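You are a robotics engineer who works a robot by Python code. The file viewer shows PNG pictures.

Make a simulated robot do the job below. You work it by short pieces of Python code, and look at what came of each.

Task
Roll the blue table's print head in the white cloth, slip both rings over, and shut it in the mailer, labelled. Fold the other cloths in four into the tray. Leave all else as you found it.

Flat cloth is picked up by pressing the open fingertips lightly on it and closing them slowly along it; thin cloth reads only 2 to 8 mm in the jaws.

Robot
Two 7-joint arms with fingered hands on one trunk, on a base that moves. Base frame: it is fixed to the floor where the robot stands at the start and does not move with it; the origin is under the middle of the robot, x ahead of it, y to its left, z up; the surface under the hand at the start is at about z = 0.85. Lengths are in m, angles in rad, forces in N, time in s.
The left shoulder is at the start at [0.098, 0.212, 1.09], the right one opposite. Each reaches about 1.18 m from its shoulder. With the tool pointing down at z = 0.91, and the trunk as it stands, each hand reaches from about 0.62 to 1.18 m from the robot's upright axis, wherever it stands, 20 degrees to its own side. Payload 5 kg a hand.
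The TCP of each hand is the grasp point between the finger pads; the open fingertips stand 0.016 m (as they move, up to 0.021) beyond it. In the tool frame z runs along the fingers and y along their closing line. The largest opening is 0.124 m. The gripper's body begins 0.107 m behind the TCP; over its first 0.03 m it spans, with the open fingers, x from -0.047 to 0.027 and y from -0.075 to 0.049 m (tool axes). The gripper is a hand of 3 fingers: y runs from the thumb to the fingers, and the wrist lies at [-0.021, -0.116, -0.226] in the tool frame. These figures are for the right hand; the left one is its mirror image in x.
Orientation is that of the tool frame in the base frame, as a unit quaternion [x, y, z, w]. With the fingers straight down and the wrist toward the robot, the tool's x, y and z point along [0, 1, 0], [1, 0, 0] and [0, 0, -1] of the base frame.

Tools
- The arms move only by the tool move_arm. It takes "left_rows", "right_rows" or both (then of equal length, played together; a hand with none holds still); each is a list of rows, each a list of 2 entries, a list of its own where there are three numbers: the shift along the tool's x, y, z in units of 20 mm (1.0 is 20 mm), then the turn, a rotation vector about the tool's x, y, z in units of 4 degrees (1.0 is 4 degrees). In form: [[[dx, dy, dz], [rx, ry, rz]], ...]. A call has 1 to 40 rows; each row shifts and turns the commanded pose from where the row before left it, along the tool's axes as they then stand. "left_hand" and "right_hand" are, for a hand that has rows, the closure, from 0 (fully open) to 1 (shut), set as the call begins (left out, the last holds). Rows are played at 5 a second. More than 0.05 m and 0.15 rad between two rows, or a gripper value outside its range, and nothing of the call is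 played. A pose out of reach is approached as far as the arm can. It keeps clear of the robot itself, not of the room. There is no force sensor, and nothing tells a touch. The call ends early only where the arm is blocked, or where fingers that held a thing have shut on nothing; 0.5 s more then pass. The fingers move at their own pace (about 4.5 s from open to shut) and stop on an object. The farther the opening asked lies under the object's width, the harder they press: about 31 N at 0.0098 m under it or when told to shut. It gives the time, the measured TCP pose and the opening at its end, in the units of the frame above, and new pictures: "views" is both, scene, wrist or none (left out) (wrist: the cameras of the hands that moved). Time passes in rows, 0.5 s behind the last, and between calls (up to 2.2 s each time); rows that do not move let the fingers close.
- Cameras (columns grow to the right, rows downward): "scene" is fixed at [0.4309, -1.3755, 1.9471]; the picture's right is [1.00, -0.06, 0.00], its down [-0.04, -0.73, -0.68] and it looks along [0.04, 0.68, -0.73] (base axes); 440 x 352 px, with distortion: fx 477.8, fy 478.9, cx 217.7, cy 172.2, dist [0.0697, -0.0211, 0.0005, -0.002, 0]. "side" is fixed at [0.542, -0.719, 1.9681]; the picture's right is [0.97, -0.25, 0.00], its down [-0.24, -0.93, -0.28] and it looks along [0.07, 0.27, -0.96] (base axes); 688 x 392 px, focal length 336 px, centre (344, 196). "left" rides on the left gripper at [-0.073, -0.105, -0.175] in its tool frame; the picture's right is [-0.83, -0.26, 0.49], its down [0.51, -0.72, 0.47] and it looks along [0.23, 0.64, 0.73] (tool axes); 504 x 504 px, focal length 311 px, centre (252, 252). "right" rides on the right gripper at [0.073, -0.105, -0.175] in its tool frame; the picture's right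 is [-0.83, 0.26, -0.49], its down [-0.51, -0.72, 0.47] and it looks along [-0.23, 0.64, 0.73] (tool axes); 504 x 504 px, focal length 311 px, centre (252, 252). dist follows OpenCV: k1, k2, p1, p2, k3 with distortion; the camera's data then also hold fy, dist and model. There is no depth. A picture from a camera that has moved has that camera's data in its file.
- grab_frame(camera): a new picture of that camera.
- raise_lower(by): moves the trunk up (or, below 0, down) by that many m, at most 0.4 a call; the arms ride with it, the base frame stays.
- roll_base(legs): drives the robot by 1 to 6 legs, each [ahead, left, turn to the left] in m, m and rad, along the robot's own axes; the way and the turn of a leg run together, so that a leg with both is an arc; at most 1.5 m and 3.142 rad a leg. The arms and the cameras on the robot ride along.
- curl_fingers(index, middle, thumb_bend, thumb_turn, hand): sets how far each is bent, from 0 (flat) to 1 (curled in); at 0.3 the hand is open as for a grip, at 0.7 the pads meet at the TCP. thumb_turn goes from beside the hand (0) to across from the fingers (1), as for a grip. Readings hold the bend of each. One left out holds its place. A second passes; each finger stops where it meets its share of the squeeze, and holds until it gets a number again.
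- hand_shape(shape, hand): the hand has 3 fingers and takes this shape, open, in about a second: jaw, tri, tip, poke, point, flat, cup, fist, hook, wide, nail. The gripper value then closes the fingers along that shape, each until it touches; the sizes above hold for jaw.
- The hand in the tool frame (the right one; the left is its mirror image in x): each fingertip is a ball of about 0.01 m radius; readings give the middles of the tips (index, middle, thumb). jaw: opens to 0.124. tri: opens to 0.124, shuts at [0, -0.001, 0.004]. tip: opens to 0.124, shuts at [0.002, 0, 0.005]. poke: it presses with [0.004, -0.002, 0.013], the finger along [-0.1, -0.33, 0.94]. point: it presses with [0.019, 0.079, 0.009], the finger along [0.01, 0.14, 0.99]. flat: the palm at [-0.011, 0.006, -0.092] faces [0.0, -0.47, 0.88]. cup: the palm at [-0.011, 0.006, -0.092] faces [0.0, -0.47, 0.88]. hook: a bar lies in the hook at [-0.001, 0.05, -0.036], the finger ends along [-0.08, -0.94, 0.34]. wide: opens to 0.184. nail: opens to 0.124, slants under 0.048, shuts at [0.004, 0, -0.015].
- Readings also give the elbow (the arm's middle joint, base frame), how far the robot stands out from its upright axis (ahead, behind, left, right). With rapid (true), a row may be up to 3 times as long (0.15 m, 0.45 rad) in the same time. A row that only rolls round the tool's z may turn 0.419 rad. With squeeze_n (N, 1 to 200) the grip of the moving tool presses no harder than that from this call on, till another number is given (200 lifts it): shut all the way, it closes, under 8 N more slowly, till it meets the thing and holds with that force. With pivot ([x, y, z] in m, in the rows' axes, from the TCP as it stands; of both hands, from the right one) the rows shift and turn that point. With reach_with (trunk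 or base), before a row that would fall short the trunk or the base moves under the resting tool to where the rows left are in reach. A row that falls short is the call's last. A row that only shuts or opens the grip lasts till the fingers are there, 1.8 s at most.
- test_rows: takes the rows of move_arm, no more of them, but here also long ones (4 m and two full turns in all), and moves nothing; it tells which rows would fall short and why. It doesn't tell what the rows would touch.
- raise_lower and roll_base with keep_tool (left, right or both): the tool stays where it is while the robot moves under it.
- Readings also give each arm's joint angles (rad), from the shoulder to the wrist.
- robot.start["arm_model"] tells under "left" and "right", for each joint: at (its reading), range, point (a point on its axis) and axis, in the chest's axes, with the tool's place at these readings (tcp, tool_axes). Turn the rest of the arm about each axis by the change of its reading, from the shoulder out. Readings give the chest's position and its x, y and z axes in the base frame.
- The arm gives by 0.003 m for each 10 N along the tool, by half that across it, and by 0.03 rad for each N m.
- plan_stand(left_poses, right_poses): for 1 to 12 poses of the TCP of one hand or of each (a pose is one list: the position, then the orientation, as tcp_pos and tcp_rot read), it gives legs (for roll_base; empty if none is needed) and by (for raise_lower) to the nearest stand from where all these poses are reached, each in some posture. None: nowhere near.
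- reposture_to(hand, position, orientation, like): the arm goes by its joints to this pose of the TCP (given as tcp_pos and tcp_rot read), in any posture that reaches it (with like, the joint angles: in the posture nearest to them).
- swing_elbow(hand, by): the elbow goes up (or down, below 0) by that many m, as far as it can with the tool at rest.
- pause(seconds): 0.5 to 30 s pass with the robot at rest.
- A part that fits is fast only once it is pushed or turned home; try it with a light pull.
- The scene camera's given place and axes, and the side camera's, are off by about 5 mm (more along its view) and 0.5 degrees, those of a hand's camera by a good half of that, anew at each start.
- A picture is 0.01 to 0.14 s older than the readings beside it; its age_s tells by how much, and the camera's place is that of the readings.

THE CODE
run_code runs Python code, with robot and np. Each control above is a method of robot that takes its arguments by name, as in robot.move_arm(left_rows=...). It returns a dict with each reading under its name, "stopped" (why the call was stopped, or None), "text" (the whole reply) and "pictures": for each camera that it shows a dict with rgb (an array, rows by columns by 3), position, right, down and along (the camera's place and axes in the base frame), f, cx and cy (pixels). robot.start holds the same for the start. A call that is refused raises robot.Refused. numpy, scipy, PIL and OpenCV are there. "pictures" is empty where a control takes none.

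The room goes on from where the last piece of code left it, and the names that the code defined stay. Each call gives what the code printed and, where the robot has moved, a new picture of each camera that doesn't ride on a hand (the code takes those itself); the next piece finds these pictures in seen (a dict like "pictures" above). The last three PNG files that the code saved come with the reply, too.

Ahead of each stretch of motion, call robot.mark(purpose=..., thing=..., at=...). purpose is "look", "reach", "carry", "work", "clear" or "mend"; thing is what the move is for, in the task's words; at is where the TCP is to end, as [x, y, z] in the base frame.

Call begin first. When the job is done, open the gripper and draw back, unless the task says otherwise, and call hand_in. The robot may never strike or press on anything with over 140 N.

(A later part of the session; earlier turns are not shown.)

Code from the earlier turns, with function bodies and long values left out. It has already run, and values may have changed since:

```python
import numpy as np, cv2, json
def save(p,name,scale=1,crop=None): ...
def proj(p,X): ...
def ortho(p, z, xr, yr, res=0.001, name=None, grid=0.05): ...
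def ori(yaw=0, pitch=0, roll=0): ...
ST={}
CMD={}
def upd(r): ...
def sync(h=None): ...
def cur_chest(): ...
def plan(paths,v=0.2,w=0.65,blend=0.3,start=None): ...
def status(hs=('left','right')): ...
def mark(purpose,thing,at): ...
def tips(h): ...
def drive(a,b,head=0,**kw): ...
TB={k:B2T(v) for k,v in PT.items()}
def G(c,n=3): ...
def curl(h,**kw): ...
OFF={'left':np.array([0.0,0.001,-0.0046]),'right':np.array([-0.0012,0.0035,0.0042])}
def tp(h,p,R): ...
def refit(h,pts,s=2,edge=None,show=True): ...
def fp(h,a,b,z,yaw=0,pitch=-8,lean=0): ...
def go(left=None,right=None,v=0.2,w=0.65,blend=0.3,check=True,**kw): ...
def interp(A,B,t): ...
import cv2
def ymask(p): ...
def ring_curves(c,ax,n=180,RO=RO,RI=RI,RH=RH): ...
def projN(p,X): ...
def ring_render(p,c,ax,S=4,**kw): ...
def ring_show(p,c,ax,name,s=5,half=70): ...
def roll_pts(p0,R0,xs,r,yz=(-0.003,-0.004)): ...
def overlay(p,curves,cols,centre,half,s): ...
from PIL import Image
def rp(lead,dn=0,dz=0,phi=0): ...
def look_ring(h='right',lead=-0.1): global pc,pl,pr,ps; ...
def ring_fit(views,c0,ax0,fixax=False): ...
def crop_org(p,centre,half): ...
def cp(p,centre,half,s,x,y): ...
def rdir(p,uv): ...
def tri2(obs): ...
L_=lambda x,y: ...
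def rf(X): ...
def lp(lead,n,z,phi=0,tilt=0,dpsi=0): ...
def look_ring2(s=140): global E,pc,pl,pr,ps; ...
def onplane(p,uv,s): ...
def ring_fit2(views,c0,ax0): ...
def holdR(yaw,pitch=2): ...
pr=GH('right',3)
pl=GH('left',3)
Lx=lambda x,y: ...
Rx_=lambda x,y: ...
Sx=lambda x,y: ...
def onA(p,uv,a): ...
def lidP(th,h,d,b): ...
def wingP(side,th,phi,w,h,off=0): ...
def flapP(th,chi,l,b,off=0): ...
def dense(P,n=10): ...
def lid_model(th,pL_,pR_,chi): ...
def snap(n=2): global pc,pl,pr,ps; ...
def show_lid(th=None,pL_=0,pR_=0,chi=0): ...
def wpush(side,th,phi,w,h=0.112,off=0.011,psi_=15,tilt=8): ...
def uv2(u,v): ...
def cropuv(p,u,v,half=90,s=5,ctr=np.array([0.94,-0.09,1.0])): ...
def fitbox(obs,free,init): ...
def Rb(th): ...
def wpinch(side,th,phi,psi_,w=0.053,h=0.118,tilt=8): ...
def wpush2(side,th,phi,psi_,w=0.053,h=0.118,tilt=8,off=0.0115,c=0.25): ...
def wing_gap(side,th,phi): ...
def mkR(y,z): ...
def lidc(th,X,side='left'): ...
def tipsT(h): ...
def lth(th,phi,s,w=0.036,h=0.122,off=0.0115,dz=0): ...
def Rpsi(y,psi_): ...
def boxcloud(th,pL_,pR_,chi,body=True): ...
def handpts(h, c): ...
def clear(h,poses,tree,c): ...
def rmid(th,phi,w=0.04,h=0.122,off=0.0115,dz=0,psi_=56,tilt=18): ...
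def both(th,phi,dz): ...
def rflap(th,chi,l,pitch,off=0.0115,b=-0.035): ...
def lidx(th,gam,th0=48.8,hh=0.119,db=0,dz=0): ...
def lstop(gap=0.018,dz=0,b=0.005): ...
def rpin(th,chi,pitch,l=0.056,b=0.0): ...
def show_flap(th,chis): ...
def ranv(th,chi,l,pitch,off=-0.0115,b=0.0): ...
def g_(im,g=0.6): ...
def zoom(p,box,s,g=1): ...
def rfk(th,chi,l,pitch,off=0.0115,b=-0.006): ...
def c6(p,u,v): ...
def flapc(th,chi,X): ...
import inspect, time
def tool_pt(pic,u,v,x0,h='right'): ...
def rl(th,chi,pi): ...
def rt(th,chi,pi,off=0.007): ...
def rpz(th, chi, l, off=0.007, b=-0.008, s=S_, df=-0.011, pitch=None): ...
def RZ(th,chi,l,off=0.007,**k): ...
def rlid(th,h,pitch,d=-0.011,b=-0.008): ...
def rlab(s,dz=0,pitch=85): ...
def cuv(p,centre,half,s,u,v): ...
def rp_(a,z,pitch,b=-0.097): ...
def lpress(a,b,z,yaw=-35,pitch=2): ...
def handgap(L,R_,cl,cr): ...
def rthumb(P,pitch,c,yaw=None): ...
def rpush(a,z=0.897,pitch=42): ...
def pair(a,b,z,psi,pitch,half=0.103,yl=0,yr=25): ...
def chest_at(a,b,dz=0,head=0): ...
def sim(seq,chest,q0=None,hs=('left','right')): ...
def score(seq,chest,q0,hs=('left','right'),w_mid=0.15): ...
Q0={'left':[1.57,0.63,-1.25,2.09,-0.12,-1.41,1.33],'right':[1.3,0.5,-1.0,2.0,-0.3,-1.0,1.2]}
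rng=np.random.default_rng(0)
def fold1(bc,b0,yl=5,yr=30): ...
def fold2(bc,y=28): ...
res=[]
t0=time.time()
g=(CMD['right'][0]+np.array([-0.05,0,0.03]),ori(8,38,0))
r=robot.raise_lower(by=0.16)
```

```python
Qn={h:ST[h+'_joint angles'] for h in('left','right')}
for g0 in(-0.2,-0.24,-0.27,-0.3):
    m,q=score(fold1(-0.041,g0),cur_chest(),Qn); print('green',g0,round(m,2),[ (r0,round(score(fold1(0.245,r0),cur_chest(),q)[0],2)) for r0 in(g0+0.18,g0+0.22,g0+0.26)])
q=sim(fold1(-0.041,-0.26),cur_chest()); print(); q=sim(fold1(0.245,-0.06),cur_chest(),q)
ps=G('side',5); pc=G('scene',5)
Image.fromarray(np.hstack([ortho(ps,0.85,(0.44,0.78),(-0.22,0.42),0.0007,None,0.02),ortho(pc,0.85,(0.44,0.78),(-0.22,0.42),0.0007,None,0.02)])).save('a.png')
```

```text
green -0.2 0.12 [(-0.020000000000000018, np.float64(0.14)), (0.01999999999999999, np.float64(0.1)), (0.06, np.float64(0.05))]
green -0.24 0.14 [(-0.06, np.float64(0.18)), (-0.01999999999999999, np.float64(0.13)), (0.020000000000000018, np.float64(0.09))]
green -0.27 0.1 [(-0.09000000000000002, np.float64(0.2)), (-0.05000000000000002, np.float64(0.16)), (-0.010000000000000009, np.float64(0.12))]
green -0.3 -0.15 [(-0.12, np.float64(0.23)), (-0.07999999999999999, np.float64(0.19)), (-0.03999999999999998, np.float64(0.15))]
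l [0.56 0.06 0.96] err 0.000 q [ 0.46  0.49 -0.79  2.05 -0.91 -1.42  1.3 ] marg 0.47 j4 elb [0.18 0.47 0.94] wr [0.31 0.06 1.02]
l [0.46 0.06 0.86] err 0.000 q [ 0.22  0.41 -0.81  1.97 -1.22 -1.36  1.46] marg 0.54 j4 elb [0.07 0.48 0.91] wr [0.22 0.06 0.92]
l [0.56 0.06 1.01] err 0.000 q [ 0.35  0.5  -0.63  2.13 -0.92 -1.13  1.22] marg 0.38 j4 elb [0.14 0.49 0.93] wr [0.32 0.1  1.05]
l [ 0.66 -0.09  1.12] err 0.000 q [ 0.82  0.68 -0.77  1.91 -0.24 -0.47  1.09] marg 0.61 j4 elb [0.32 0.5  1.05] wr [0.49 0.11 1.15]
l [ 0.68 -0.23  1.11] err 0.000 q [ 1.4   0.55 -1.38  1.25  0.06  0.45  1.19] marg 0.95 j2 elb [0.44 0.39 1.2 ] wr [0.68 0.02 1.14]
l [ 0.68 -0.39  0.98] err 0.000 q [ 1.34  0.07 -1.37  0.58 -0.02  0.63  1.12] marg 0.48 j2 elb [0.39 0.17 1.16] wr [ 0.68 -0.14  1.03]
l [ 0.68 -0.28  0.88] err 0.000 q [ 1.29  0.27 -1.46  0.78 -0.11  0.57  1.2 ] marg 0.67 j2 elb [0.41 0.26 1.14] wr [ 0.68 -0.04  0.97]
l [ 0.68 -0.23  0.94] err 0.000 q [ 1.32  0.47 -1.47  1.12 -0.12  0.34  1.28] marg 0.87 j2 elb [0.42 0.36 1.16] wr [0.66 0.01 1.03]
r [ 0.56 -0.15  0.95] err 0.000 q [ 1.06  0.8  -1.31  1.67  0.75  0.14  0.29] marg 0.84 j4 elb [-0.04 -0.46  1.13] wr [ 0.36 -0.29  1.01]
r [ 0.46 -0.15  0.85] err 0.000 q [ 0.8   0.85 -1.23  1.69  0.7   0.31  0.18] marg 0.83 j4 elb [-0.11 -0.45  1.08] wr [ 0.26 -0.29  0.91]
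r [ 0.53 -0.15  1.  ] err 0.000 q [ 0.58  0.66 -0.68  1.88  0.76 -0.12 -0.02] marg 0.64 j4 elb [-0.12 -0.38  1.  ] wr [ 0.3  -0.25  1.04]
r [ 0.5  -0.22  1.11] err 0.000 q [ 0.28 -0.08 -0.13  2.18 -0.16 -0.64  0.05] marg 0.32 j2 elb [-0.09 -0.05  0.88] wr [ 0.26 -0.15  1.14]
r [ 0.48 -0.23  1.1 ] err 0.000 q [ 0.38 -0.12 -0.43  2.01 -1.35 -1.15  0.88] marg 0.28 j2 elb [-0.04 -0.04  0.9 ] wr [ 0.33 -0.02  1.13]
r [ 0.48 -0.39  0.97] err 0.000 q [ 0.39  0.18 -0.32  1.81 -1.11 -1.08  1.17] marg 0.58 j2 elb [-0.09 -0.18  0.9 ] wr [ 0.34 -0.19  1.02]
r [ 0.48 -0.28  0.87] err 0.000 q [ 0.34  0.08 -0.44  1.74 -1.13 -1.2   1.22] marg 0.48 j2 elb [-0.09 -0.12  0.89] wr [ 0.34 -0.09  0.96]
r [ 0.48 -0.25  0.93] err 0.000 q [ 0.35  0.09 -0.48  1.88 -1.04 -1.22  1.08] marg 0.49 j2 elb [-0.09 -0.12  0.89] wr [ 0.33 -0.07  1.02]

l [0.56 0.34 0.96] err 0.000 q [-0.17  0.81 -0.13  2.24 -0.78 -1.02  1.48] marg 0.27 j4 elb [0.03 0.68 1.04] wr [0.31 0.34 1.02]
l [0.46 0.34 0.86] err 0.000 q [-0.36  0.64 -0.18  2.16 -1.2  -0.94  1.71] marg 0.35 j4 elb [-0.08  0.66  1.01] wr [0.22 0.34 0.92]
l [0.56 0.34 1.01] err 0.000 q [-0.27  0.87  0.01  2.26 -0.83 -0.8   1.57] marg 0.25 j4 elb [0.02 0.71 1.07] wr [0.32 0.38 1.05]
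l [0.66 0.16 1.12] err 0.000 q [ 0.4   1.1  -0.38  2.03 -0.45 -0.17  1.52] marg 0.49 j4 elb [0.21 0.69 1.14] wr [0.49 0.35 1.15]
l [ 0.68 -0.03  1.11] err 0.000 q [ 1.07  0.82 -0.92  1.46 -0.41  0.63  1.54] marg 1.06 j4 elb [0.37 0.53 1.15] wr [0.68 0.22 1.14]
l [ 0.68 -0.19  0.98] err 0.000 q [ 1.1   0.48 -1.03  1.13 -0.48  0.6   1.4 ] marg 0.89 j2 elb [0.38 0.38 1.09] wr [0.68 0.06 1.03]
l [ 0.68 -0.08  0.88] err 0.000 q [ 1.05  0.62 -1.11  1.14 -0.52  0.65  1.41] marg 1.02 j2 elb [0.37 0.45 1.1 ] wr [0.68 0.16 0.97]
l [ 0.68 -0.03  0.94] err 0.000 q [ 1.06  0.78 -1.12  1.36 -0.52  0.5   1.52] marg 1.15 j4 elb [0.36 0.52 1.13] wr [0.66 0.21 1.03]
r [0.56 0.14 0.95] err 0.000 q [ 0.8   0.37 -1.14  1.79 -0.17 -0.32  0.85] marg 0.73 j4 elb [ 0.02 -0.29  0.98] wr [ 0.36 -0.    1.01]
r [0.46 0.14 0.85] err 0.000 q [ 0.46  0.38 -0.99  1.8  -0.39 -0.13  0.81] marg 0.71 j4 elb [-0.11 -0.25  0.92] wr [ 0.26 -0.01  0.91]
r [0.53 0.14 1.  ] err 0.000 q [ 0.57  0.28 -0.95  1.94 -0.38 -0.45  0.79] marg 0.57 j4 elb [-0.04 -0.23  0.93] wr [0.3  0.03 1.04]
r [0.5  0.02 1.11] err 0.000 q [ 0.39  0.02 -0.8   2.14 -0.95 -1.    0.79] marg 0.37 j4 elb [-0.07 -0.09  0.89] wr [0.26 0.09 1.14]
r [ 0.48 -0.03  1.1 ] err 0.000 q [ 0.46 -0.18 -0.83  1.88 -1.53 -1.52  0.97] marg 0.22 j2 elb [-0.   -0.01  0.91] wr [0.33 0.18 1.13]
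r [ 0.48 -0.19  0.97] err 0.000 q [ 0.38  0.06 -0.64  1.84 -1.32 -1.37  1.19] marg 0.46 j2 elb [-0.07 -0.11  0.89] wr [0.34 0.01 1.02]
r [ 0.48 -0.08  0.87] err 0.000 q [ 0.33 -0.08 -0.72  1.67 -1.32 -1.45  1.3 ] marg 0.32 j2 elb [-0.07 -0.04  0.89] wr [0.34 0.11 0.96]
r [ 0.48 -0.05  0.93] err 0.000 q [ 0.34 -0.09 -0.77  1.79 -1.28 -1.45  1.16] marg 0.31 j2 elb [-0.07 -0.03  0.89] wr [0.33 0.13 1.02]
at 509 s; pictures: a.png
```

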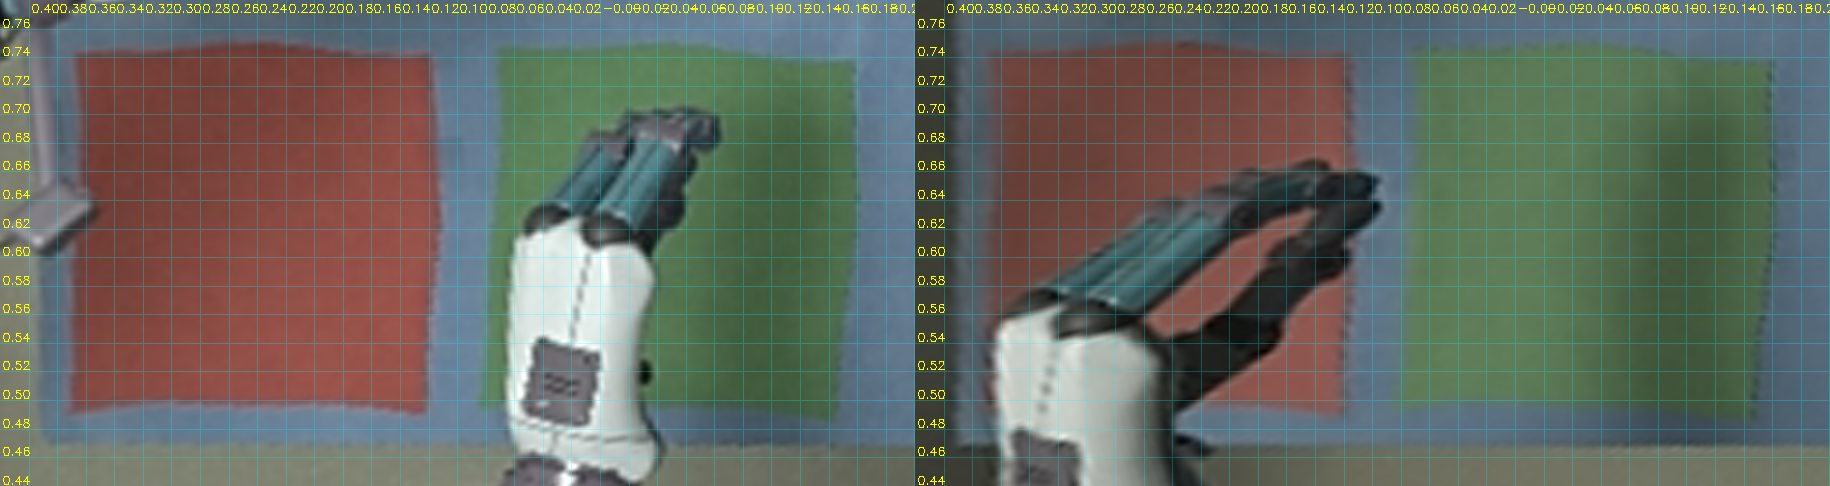

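```python
OFF['left']=np.array([0,0.001,-0.0046]); OFF['right']=np.array([-0.001,0.004,0.004])
YL,YR=5,30
Lw=[(np.array([0.70,0.0,1.10]),ori(-22,30,0)),fp('left',0.53,0.062,0.97,YL,47),fp('left',0.505,0.062,0.90,YL,50)]
Rw=[(np.array([0.61,-0.16,1.02]),ori(8,43,0)),fp('right',0.52,-0.144,0.95,YR,48),fp('right',0.496,-0.144,0.90,YR,50)]
P=plan({'left':Lw,'right':Rw},0.22,0.6,0.4); print([handgap(a,b,1,1)[0] for a,b in zip(P['left'],P['right'])])
assert min(handgap(a,b,1,1)[0] for a,b in zip(P['left'],P['right']))>15
mark('reach','green cloth',Lw[-1][0])
go(left=Lw,right=Rw,v=[0.22,0.22,0.15],w=0.6,blend=0.4,squeeze_n=25)
curl('left',index=0.7,middle=0.7,thumb_bend=0.15); curl('right',index=0.7,middle=0.7,thumb_bend=0.15)
snap(3); print(tips('left')+OFF['left'],tips('right')+OFF['right'])
def lms(p,names): 
    return overlay(p,[np.array([TB[k] for k in names]),dense(np.array([[0.4675,-0.4,0.848],[0.4675,0.39,0.848]]),80)],[(255,0,0),(255,255,0)],np.array([0.6,0,0.85]),252,2)
NM=['gNL','gNR','gFL','gFR','rNR','rFR','rFL','rNL','tFL']
Image.fromarray(lms(pl,NM)).save('b.png'); Image.fromarray(lms(pr,NM)).save('c.png')
```

```text
[140, 136, 134, 136, 140, 140, 131, 120, 113, 109, 108, 108, 108, 108]
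rows 15 t 512.8
left tcp [0.4947 0.0556 0.9   ] z=[ 0.77  0.07 -0.64] y=[0.64 0.05 0.77] err mm [-0.1 -0.5  0.2] deg 0.3 w 0.0 q [0.405, 0.52, -0.948, 2.018, -1.058, -1.501, 1.456] elb [0.16 0.49 0.94]
right tcp [ 0.486  -0.1506  0.8907] z=[ 0.66  0.38 -0.64] y=[0.56 0.32 0.76] err mm [ 0.2 -0.8 -0.5] deg 0.2 w 0.0048 q [0.789, 0.843, -1.133, 1.728, 0.527, 0.208, 0.356] elb [-0.11 -0.45  1.08]
left curl None [0.7, 0.7, 0.35, 1.0] [[-0.0079, 0.0094, 0.0052], [0.0162, 0.0089, 0.0051], [0.0072, -0.0518, 0.0038]] 0.0468
right curl None [0.7, 0.7, 0.36, 1.0] [[0.0078, 0.0097, 0.005], [-0.0159, 0.01, 0.0051], [-0.0056, -0.0498, 0.0052]] 0.0462
[[0.50433691 0.05104178 0.89915293]
 [0.50186697 0.07501886 0.89889006]
 [0.43590844 0.06546065 0.8335543 ]] [[ 0.49066486 -0.13210805  0.91014104]
 [ 0.50272562 -0.15251166  0.91028466]
 [ 0.46478005 -0.16242473  0.86398126]]
at 515 s; pictures: scene, side, b.png, c.png
```

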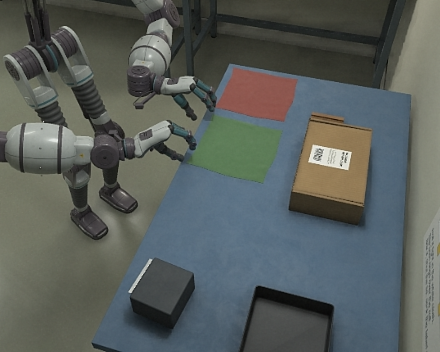

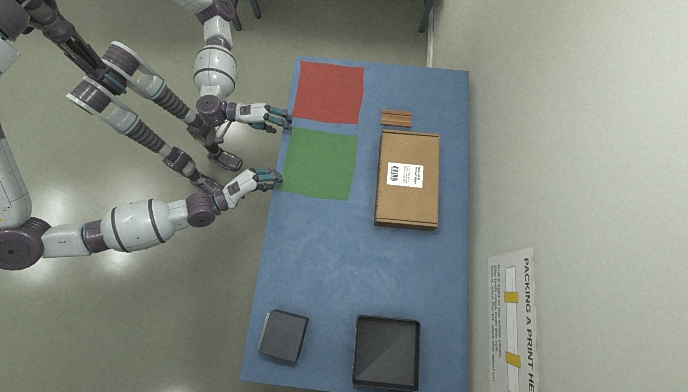

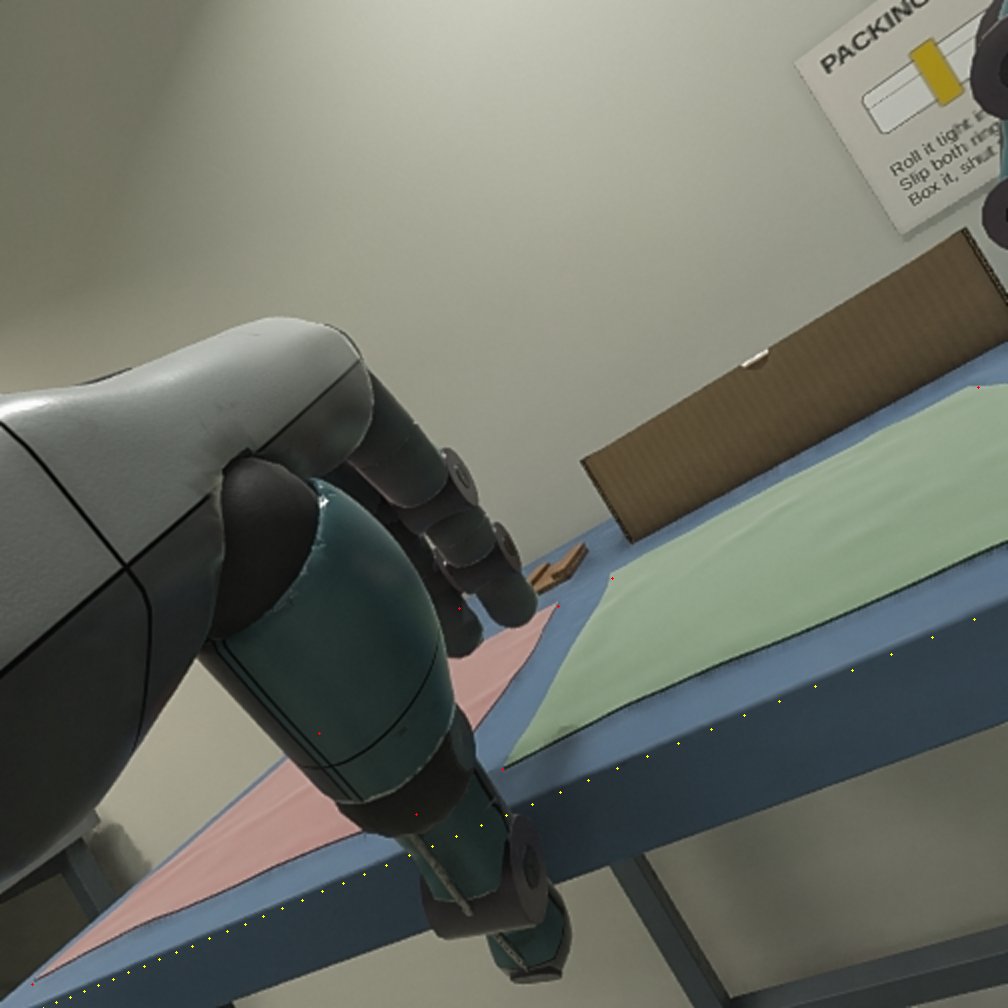

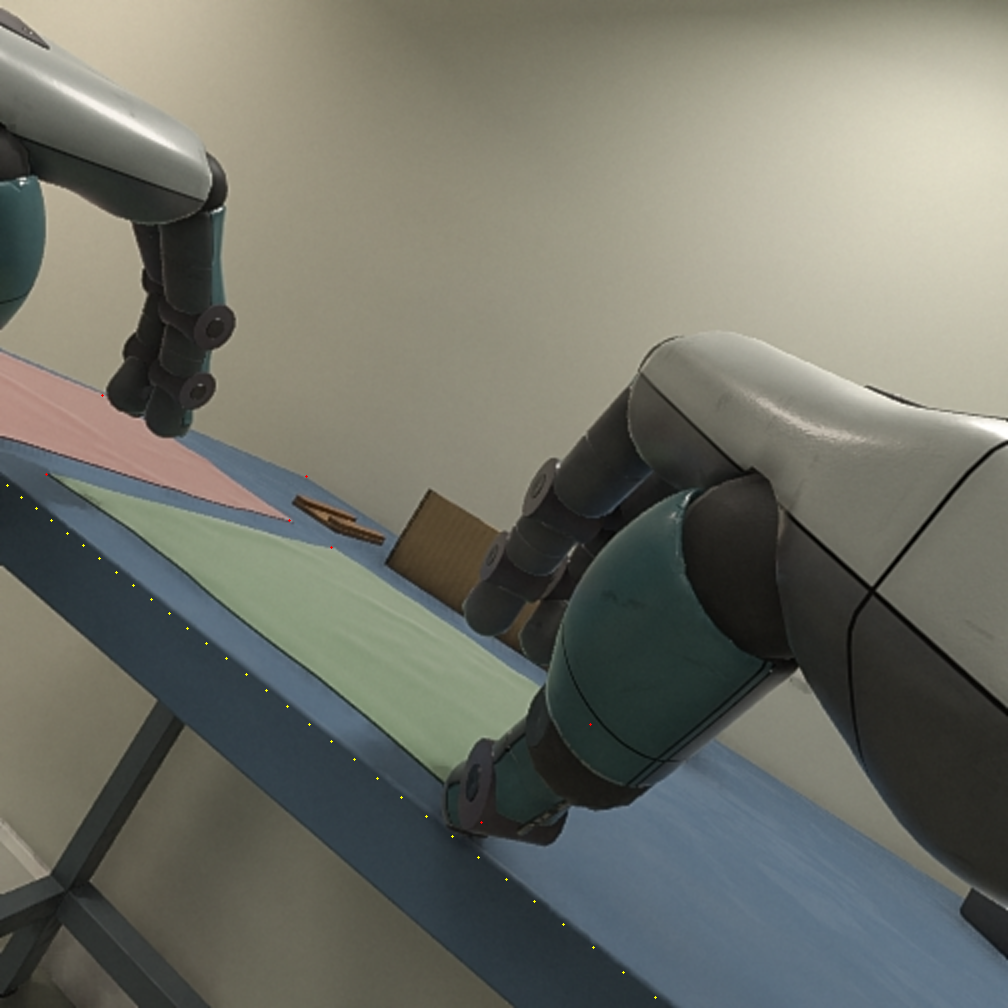

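```python
status()
g=[fp('right',0.490,-0.146,0.913,YR,50),fp('right',0.470,-0.15,0.912,YR,50),fp('right',0.475,-0.147,0.895,YR,50)]
mark('mend','green cloth',g[-1][0])
go(right=g,v=0.05,hold=1)
snap(3); print(tipsT('left'),tipsT('right'),tips('right')+OFF['right'])
Image.fromarray(lms(pl,NM)).save('b.png'); Image.fromarray(lms(pr,NM)).save('c.png')
```

```text
left tcp [0.4937 0.0571 0.8999] z=[ 0.76  0.07 -0.64] y=[0.64 0.05 0.77] err mm [-1.1  1.   0.1] deg 0.2 w 0.0808 q [0.403, 0.52, -0.948, 2.018, -1.054, -1.501, 1.454] elb [0.16 0.49 0.94]
right tcp [ 0.4869 -0.1479  0.9018] z=[ 0.67  0.39 -0.63] y=[0.55 0.32 0.77] err mm [ 1.   2.  10.6] deg 0.7 w 0.0462 q [0.794, 0.845, -1.129, 1.738, 0.531, 0.208, 0.361] elb [-0.11 -0.45  1.08]
rows 8 t 517.1
right tcp [ 0.4656 -0.1528  0.8862] z=[ 0.66  0.38 -0.64] y=[0.56 0.32 0.77] err mm [0.7 0.  0. ] deg 0.0 w 0.0824 q [0.744, 0.869, -1.11, 1.759, 0.525, 0.22, 0.342] elb [-0.13 -0.45  1.08]
[[-0.0079  0.0094  0.0052]
 [ 0.0162  0.0089  0.0051]
 [ 0.0118 -0.085  -0.0031]] [[ 0.0078  0.0097  0.005 ]
 [-0.0159  0.01    0.0051]
 [-0.0108 -0.0847 -0.0034]] [[ 0.46937977 -0.13701736  0.89442416]
 [ 0.48145639 -0.15741144  0.89458803]
 [ 0.42057818 -0.18663916  0.82746178]]
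at 517 s; pictures: scene, side, b.png, c.png
```

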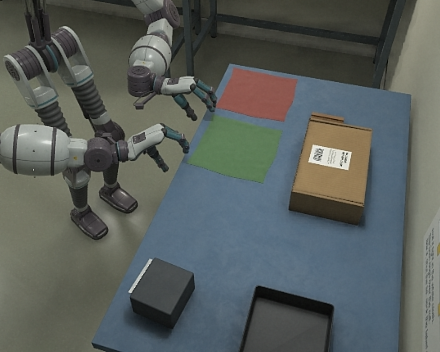

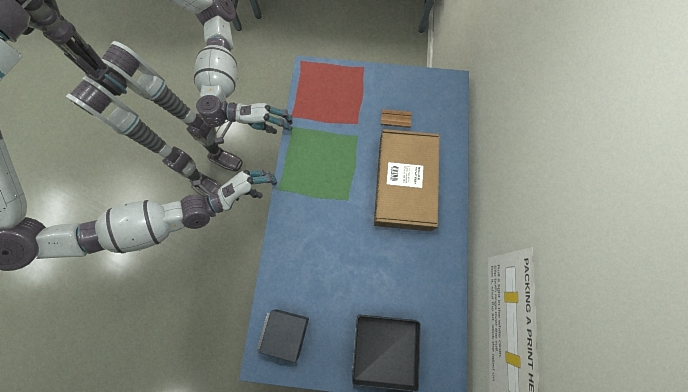

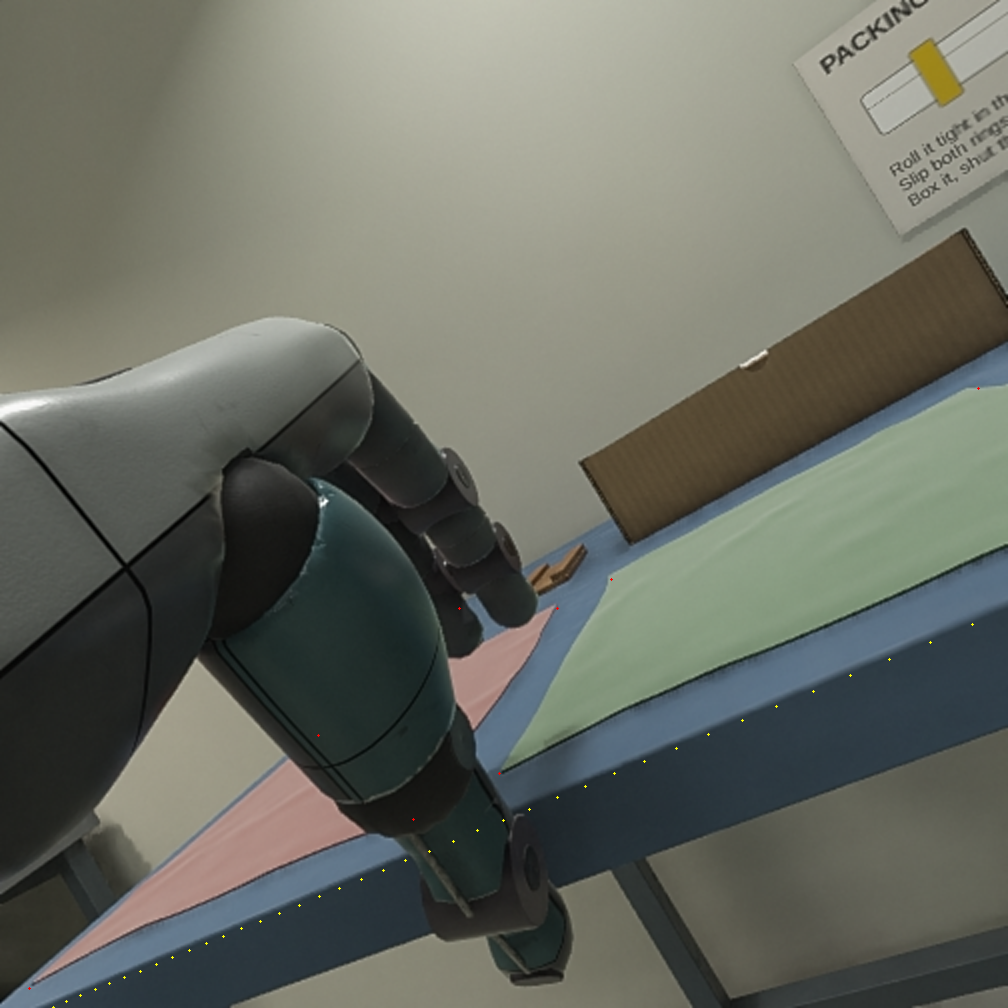

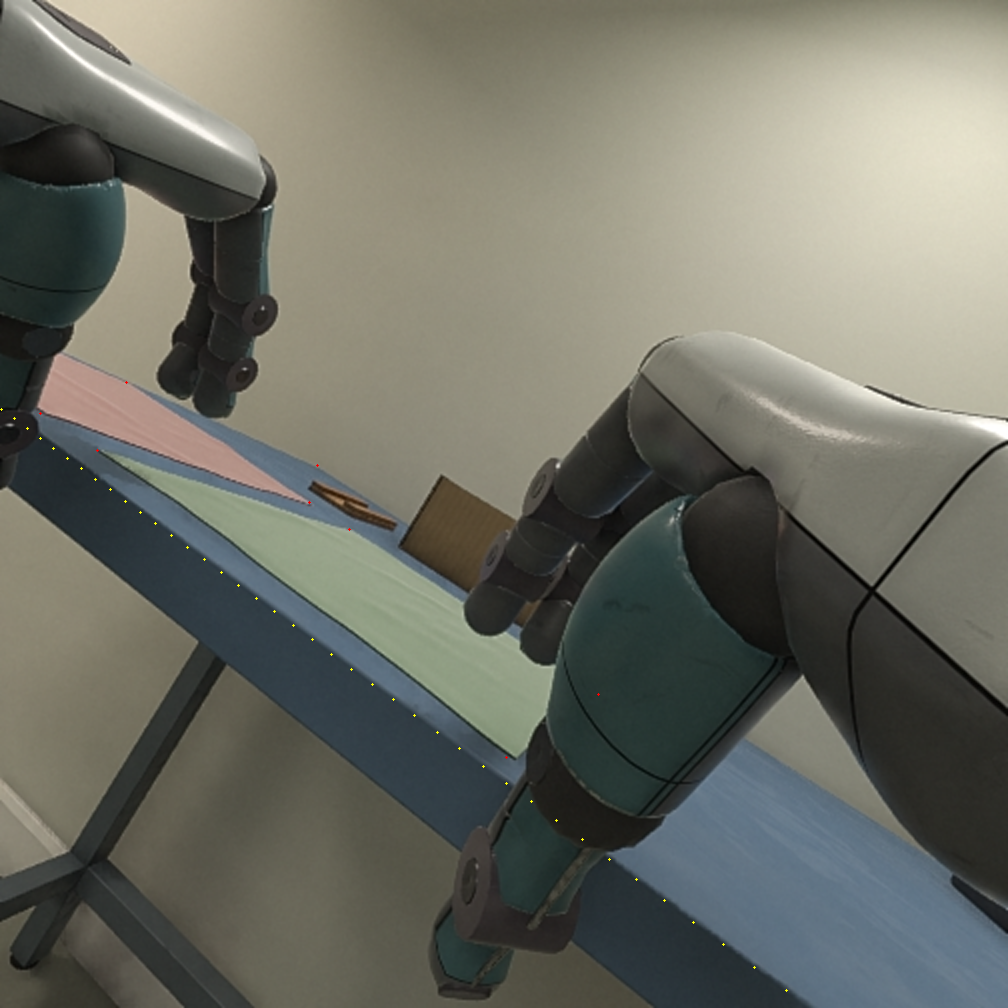

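```python
def corner_zoom(p,names,half=14,s=12):
    ims=[]
    for k in names:
        uv=np.ravel(proj(p,TB[k] if isinstance(k,str) else k)); x0=int(np.clip(uv[0]-half,0,504-2*half)); y0=int(np.clip(uv[1]-half,0,504-2*half))
        im=cv2.resize(p['rgb'][y0:y0+2*half,x0:x0+2*half],None,fx=s,fy=s,interpolation=cv2.INTER_CUBIC).copy()
        a=(uv-[x0,y0]+0.5)*s-0.5; cv2.circle(im,(int(a[0]),int(a[1])),3,(255,0,0),-1); ims.append(im)
    return np.hstack(ims)
Image.fromarray(np.vstack([corner_zoom(pl,['gNL','gFL','rFR','gFR','rNL']),corner_zoom(pr,['gNL','gNR','rFR','gFL','rNR'])])).save('a.png')
oL,_=refit('left',{'gNL':(500,772),'gFL':(610,578),'rFR':(555,607),'gFR':(974,387),'rNL':(30,985)},show=False)
oR,_=refit('right',{'gNL':(100,451),'gNR':(516,759),'rFR':(311,504),'gFL':(350,529),'rNR':(41,411)},show=False)
```

```text
left offset mm [-1.2  0.5 -4.8] rot [-0.2  2.3 -0.6] cost 1.5
right offset mm [1.  7.3 2.2] rot [ 1.3 -1.4 -0.3] cost 2.7
at 517 s; pictures: a.png
```

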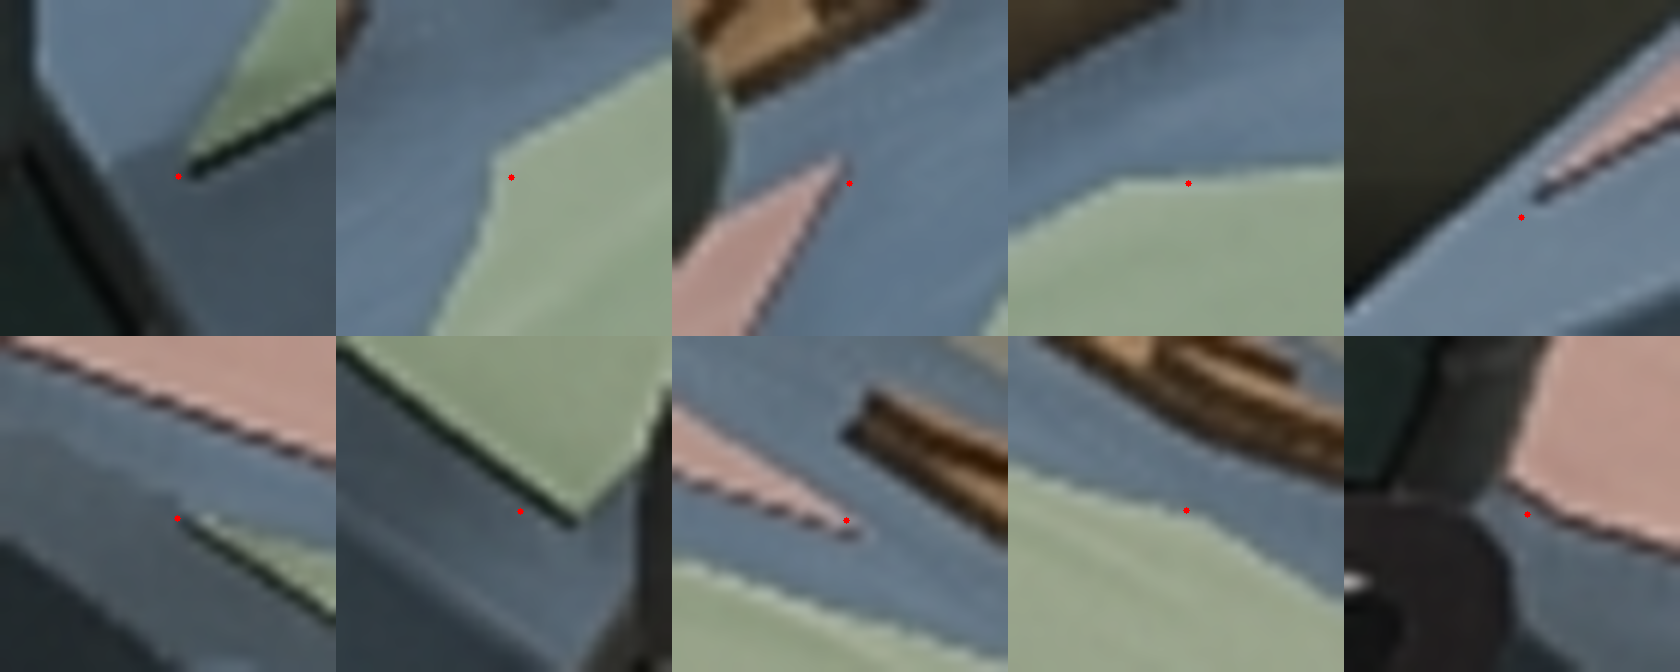

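```python
OFF['left']=np.array([-0.0012,0.0005,-0.005]); OFF['right']=np.array([0.001,0.007,0.0025])
bL,bR=0.062,-0.144
Lw=[fp('left',0.515,bL,0.875,YL,50),fp('left',0.516,bL,0.8555,YL,50)]
Rw=[fp('right',0.503,bR,0.875,YR,50),fp('right',0.506,bR,0.8555,YR,50)]
mark('reach','green cloth',Lw[-1][0])
go(left=Lw,right=Rw,v=[0.08,0.03],blend=0.2)
print(tipsT('left'),tipsT('right'),tips('left')+OFF['left'],tips('right')+OFF['right'])
snap(2); save(pl,'b.png',2); save(pr,'c.png',2)
```

```text
rows 7 t 519.0
left tcp [0.5053 0.0564 0.8578] z=[ 0.77  0.07 -0.64] y=[0.64 0.05 0.77] err mm [-1.7 -0.2  2.1] deg 0.3 w 0.0828 q [0.4, 0.511, -0.958, 1.915, -1.079, -1.461, 1.546] elb [0.16 0.49 0.94]
right tcp [ 0.4933 -0.1531  0.8516] z=[ 0.67  0.38 -0.64] y=[0.55 0.32 0.77] err mm [-0.5 -0.3  3.4] deg 0.5 w 0.0836 q [0.787, 0.796, -1.168, 1.621, 0.497, 0.29, 0.365] elb [-0.1  -0.44  1.06]
[[-0.0077  0.0109  0.0053]
 [ 0.0159  0.0118  0.0047]
 [ 0.0118 -0.085  -0.0031]] [[ 0.0095  0.0119  0.0048]
 [-0.0155  0.0111  0.0055]
 [-0.0108 -0.0847 -0.0034]] [[0.51580402 0.05016536 0.85780076]
 [0.51386782 0.0736849  0.85890187]
 [0.44668954 0.06379146 0.78935268]] [[ 0.49938491 -0.1322956   0.86021783]
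 [ 0.5118358  -0.15397531  0.85917101]
 [ 0.45065488 -0.18364549  0.79093967]]
at 519 s; pictures: scene, side, b.png, c.png
```

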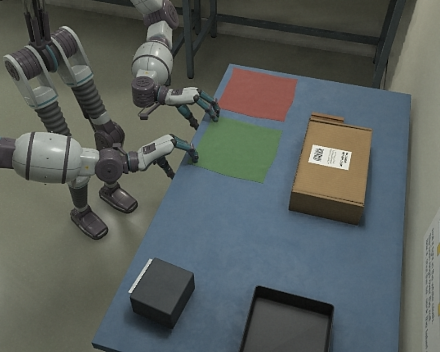

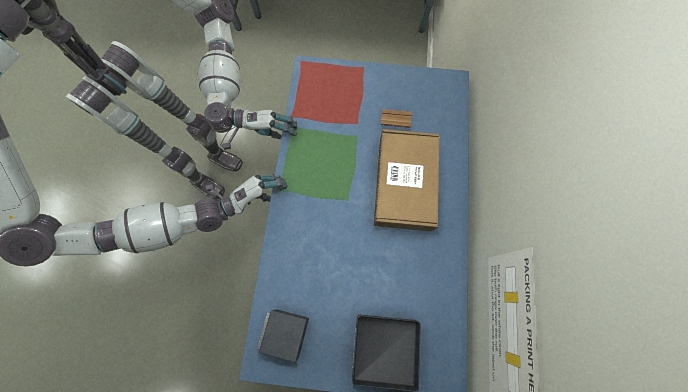

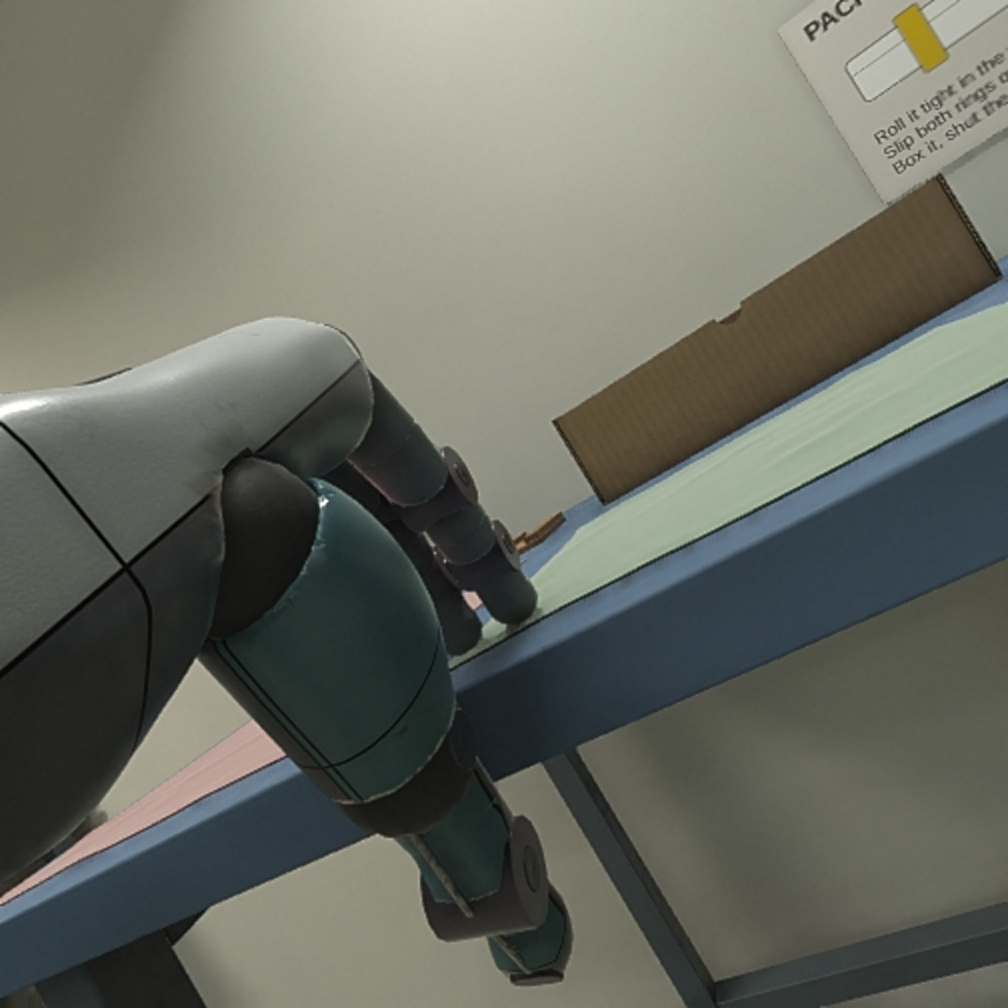

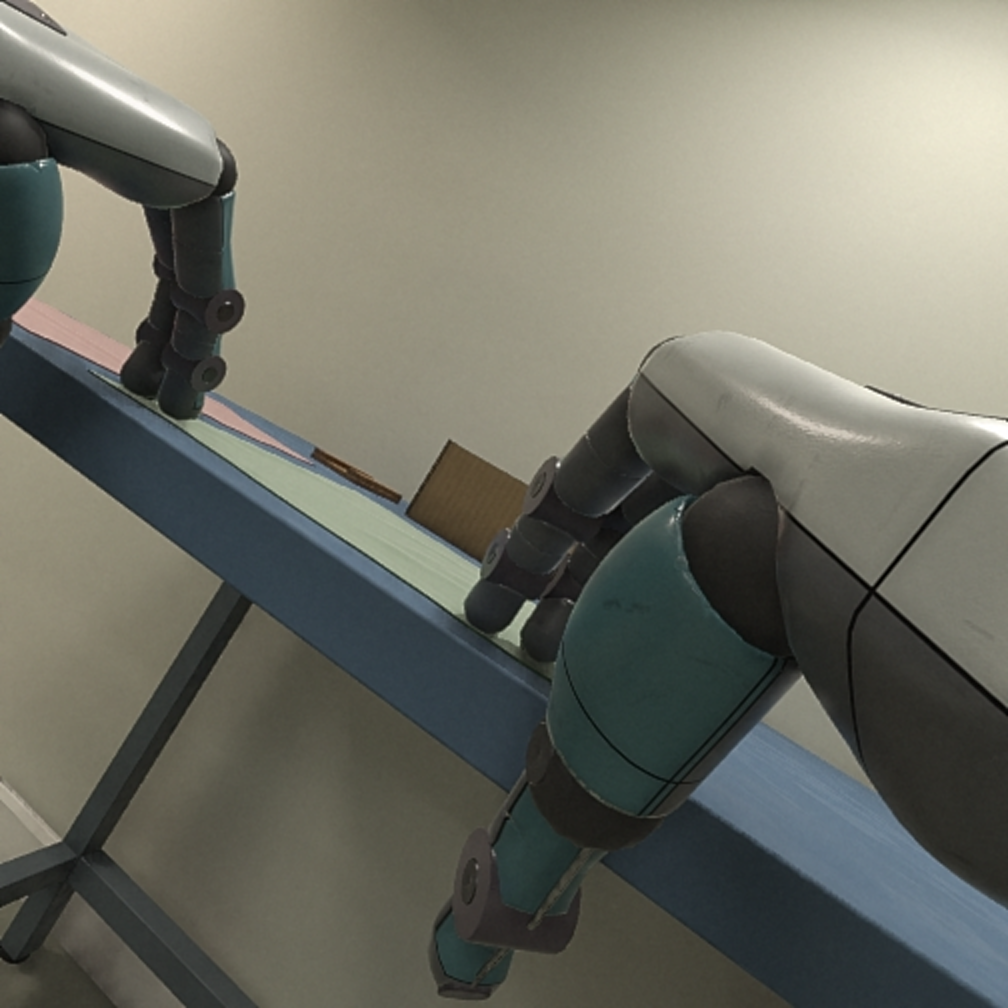

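```python
Lw=[fp('left',0.468,bL,0.8555,YL,50)]; Rw=[fp('right',0.469,bR,0.8565,YR,50)]
mark('work','green cloth',Lw[-1][0])
go(left=Lw,right=Rw,v=0.04,blend=0.2)
print(tips('left')+OFF['left'],tips('right')+OFF['right'])
snap(2)
Image.fromarray(np.hstack([np.array(zoom(pl,(180,250,340,380),5,0.7)),np.array(zoom(pr,(170,250,330,380),5,0.7))])).save('b.png')
Image.fromarray(np.hstack([ortho(ps,0.85,(0.42,0.76),(-0.22,0.14),0.0005,None,0.02),ortho(pc,0.85,(0.42,0.76),(-0.22,0.14),0.0005,None,0.02)])).save('a.png')
```

```text
rows 8 t 521.2
left tcp [0.4591 0.0565 0.8583] z=[ 0.77  0.07 -0.64] y=[0.64 0.05 0.77] err mm [ 0.1 -0.1  2.6] deg 0.5 w 0.0828 q [0.349, 0.508, -0.997, 1.972, -1.138, -1.517, 1.531] elb [0.14 0.49 0.93]
right tcp [ 0.4572 -0.1535  0.8503] z=[ 0.67  0.38 -0.64] y=[0.55 0.32 0.77] err mm [ 0.3 -0.6  1.1] deg 0.3 w 0.0832 q [0.709, 0.846, -1.119, 1.698, 0.503, 0.281, 0.326] elb [-0.13 -0.44  1.06]
[[0.46960869 0.04992536 0.85800804]
 [0.46539019 0.07485875 0.85762036]
 [0.39949093 0.06276833 0.78986101]] [[ 0.46374853 -0.13437825  0.85820091]
 [ 0.47640186 -0.15340303  0.8589297 ]
 [ 0.41438308 -0.18414281  0.78982459]]
at 521 s; pictures: scene, side, b.png, a.png
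```

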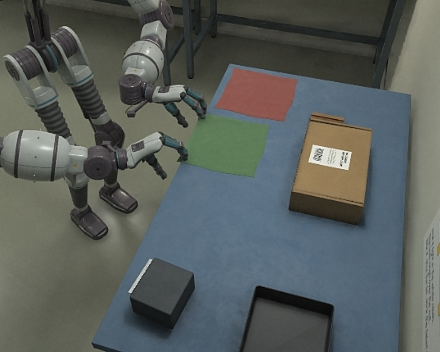

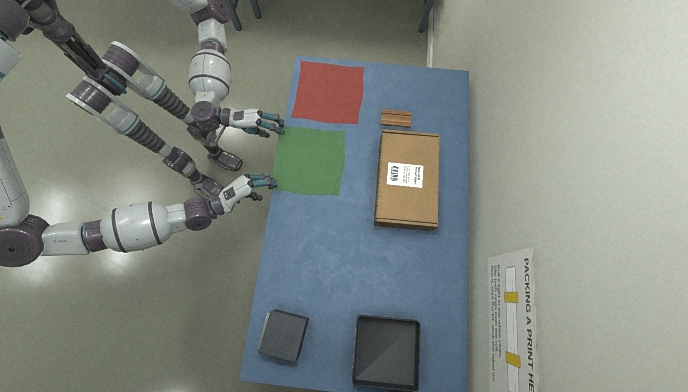

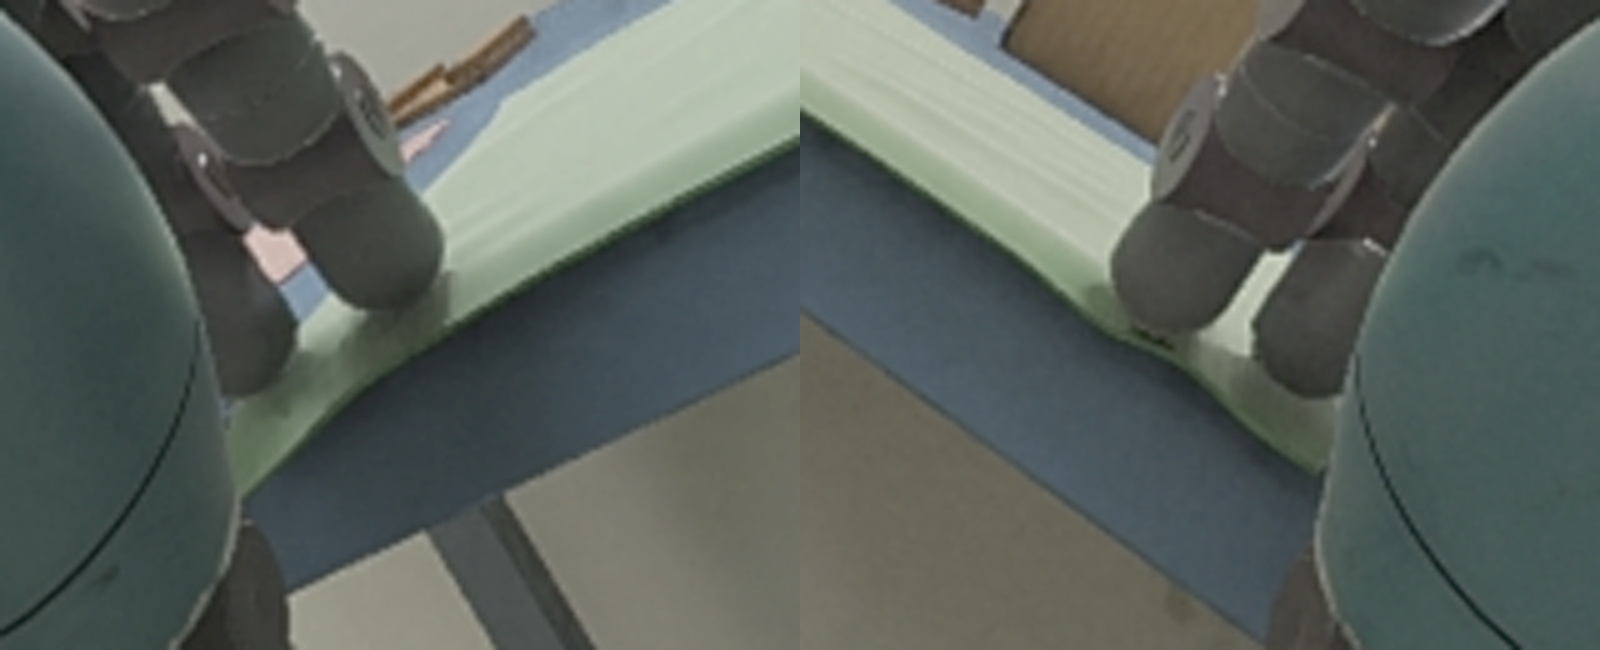

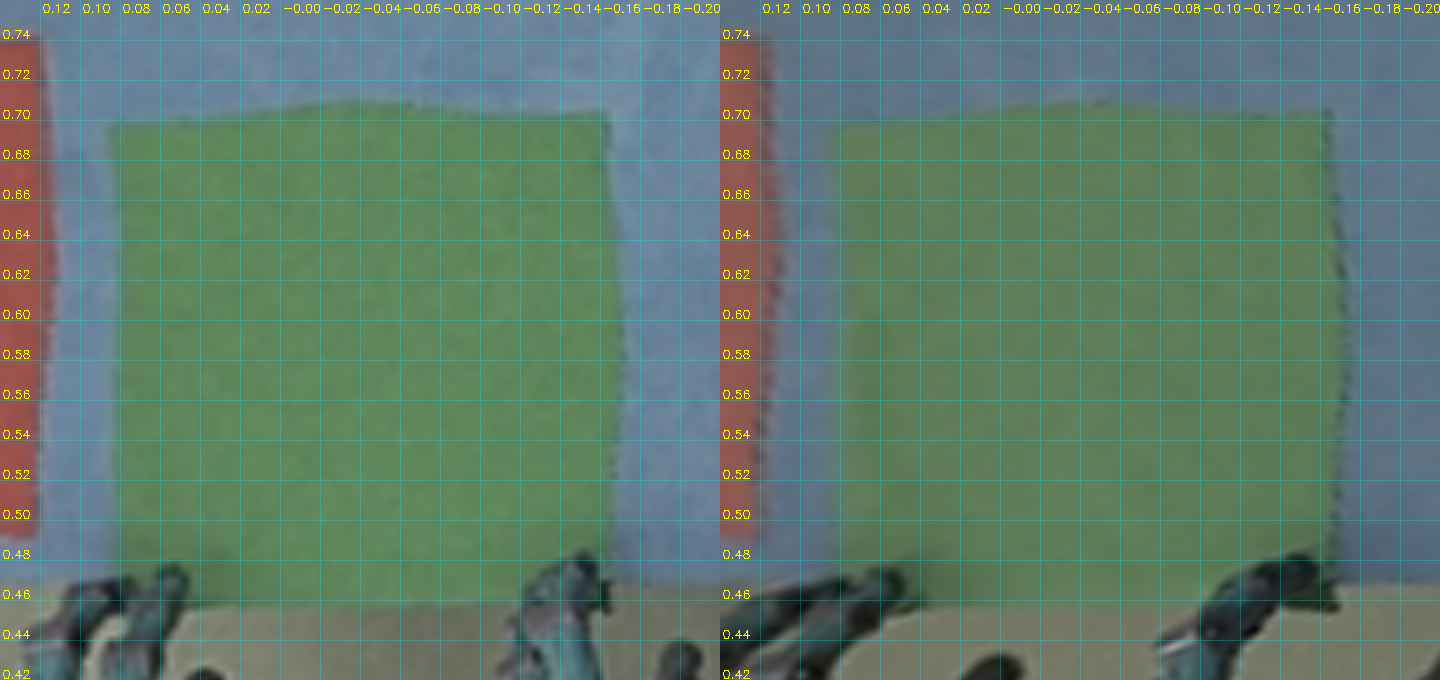

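```python
mark('reach','green cloth',CMD['left'][0])
curl('left',thumb_bend=0.78); curl('right',thumb_bend=0.78)
r=robot.pause(seconds=0.8); upd(r); status()
print(tipsT('left'),tipsT('right'))
snap(2)
Image.fromarray(np.hstack([np.array(zoom(pl,(180,250,340,380),5,0.7)),np.array(zoom(pr,(170,250,330,380),5,0.7))])).save('b.png')
Image.fromarray(np.hstack([np.array(zoom(pr,(10,140,150,250),6,0.7)),np.array(zoom(pc,(150,90,220,200),6,0.7))])).save('a.png')
```

```text
left curl None [0.65, 0.7, 0.73, 1.0] [[-0.0088, 0.0138, 0.0059], [0.0151, 0.0098, 0.0043], [-0.0022, -0.0036, 0.0009]] 0.0042
right curl None [0.66, 0.66, 0.73, 1.0] [[0.0093, 0.0154, 0.0062], [-0.0158, 0.0141, 0.0057], [0.0009, -0.005, 0.0011]] 0.005
left tcp [0.4587 0.0567 0.8569] z=[ 0.76  0.07 -0.64] y=[0.64 0.05 0.77] err mm [-0.3  0.2  1.2] deg 0.3 w 0.004 q [0.349, 0.506, -0.997, 1.972, -1.136, -1.517, 1.531] elb [0.13 0.49 0.93]
right tcp [ 0.4571 -0.1533  0.85  ] z=[ 0.67  0.38 -0.64] y=[0.55 0.32 0.77] err mm [ 0.3 -0.5  0.8] deg 0.3 w 0.0048 q [0.709, 0.846, -1.121, 1.698, 0.503, 0.281, 0.326] elb [-0.13 -0.44  1.06]
[[-0.0088  0.0155  0.0066]
 [ 0.0164  0.0105  0.0042]
 [-0.0022 -0.0019  0.0009]] [[ 0.0087  0.0146  0.0066]
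 [-0.0158  0.0141  0.0057]
 [ 0.0024 -0.0028  0.0006]]
at 525 s; pictures: scene, side, b.png, a.png
```

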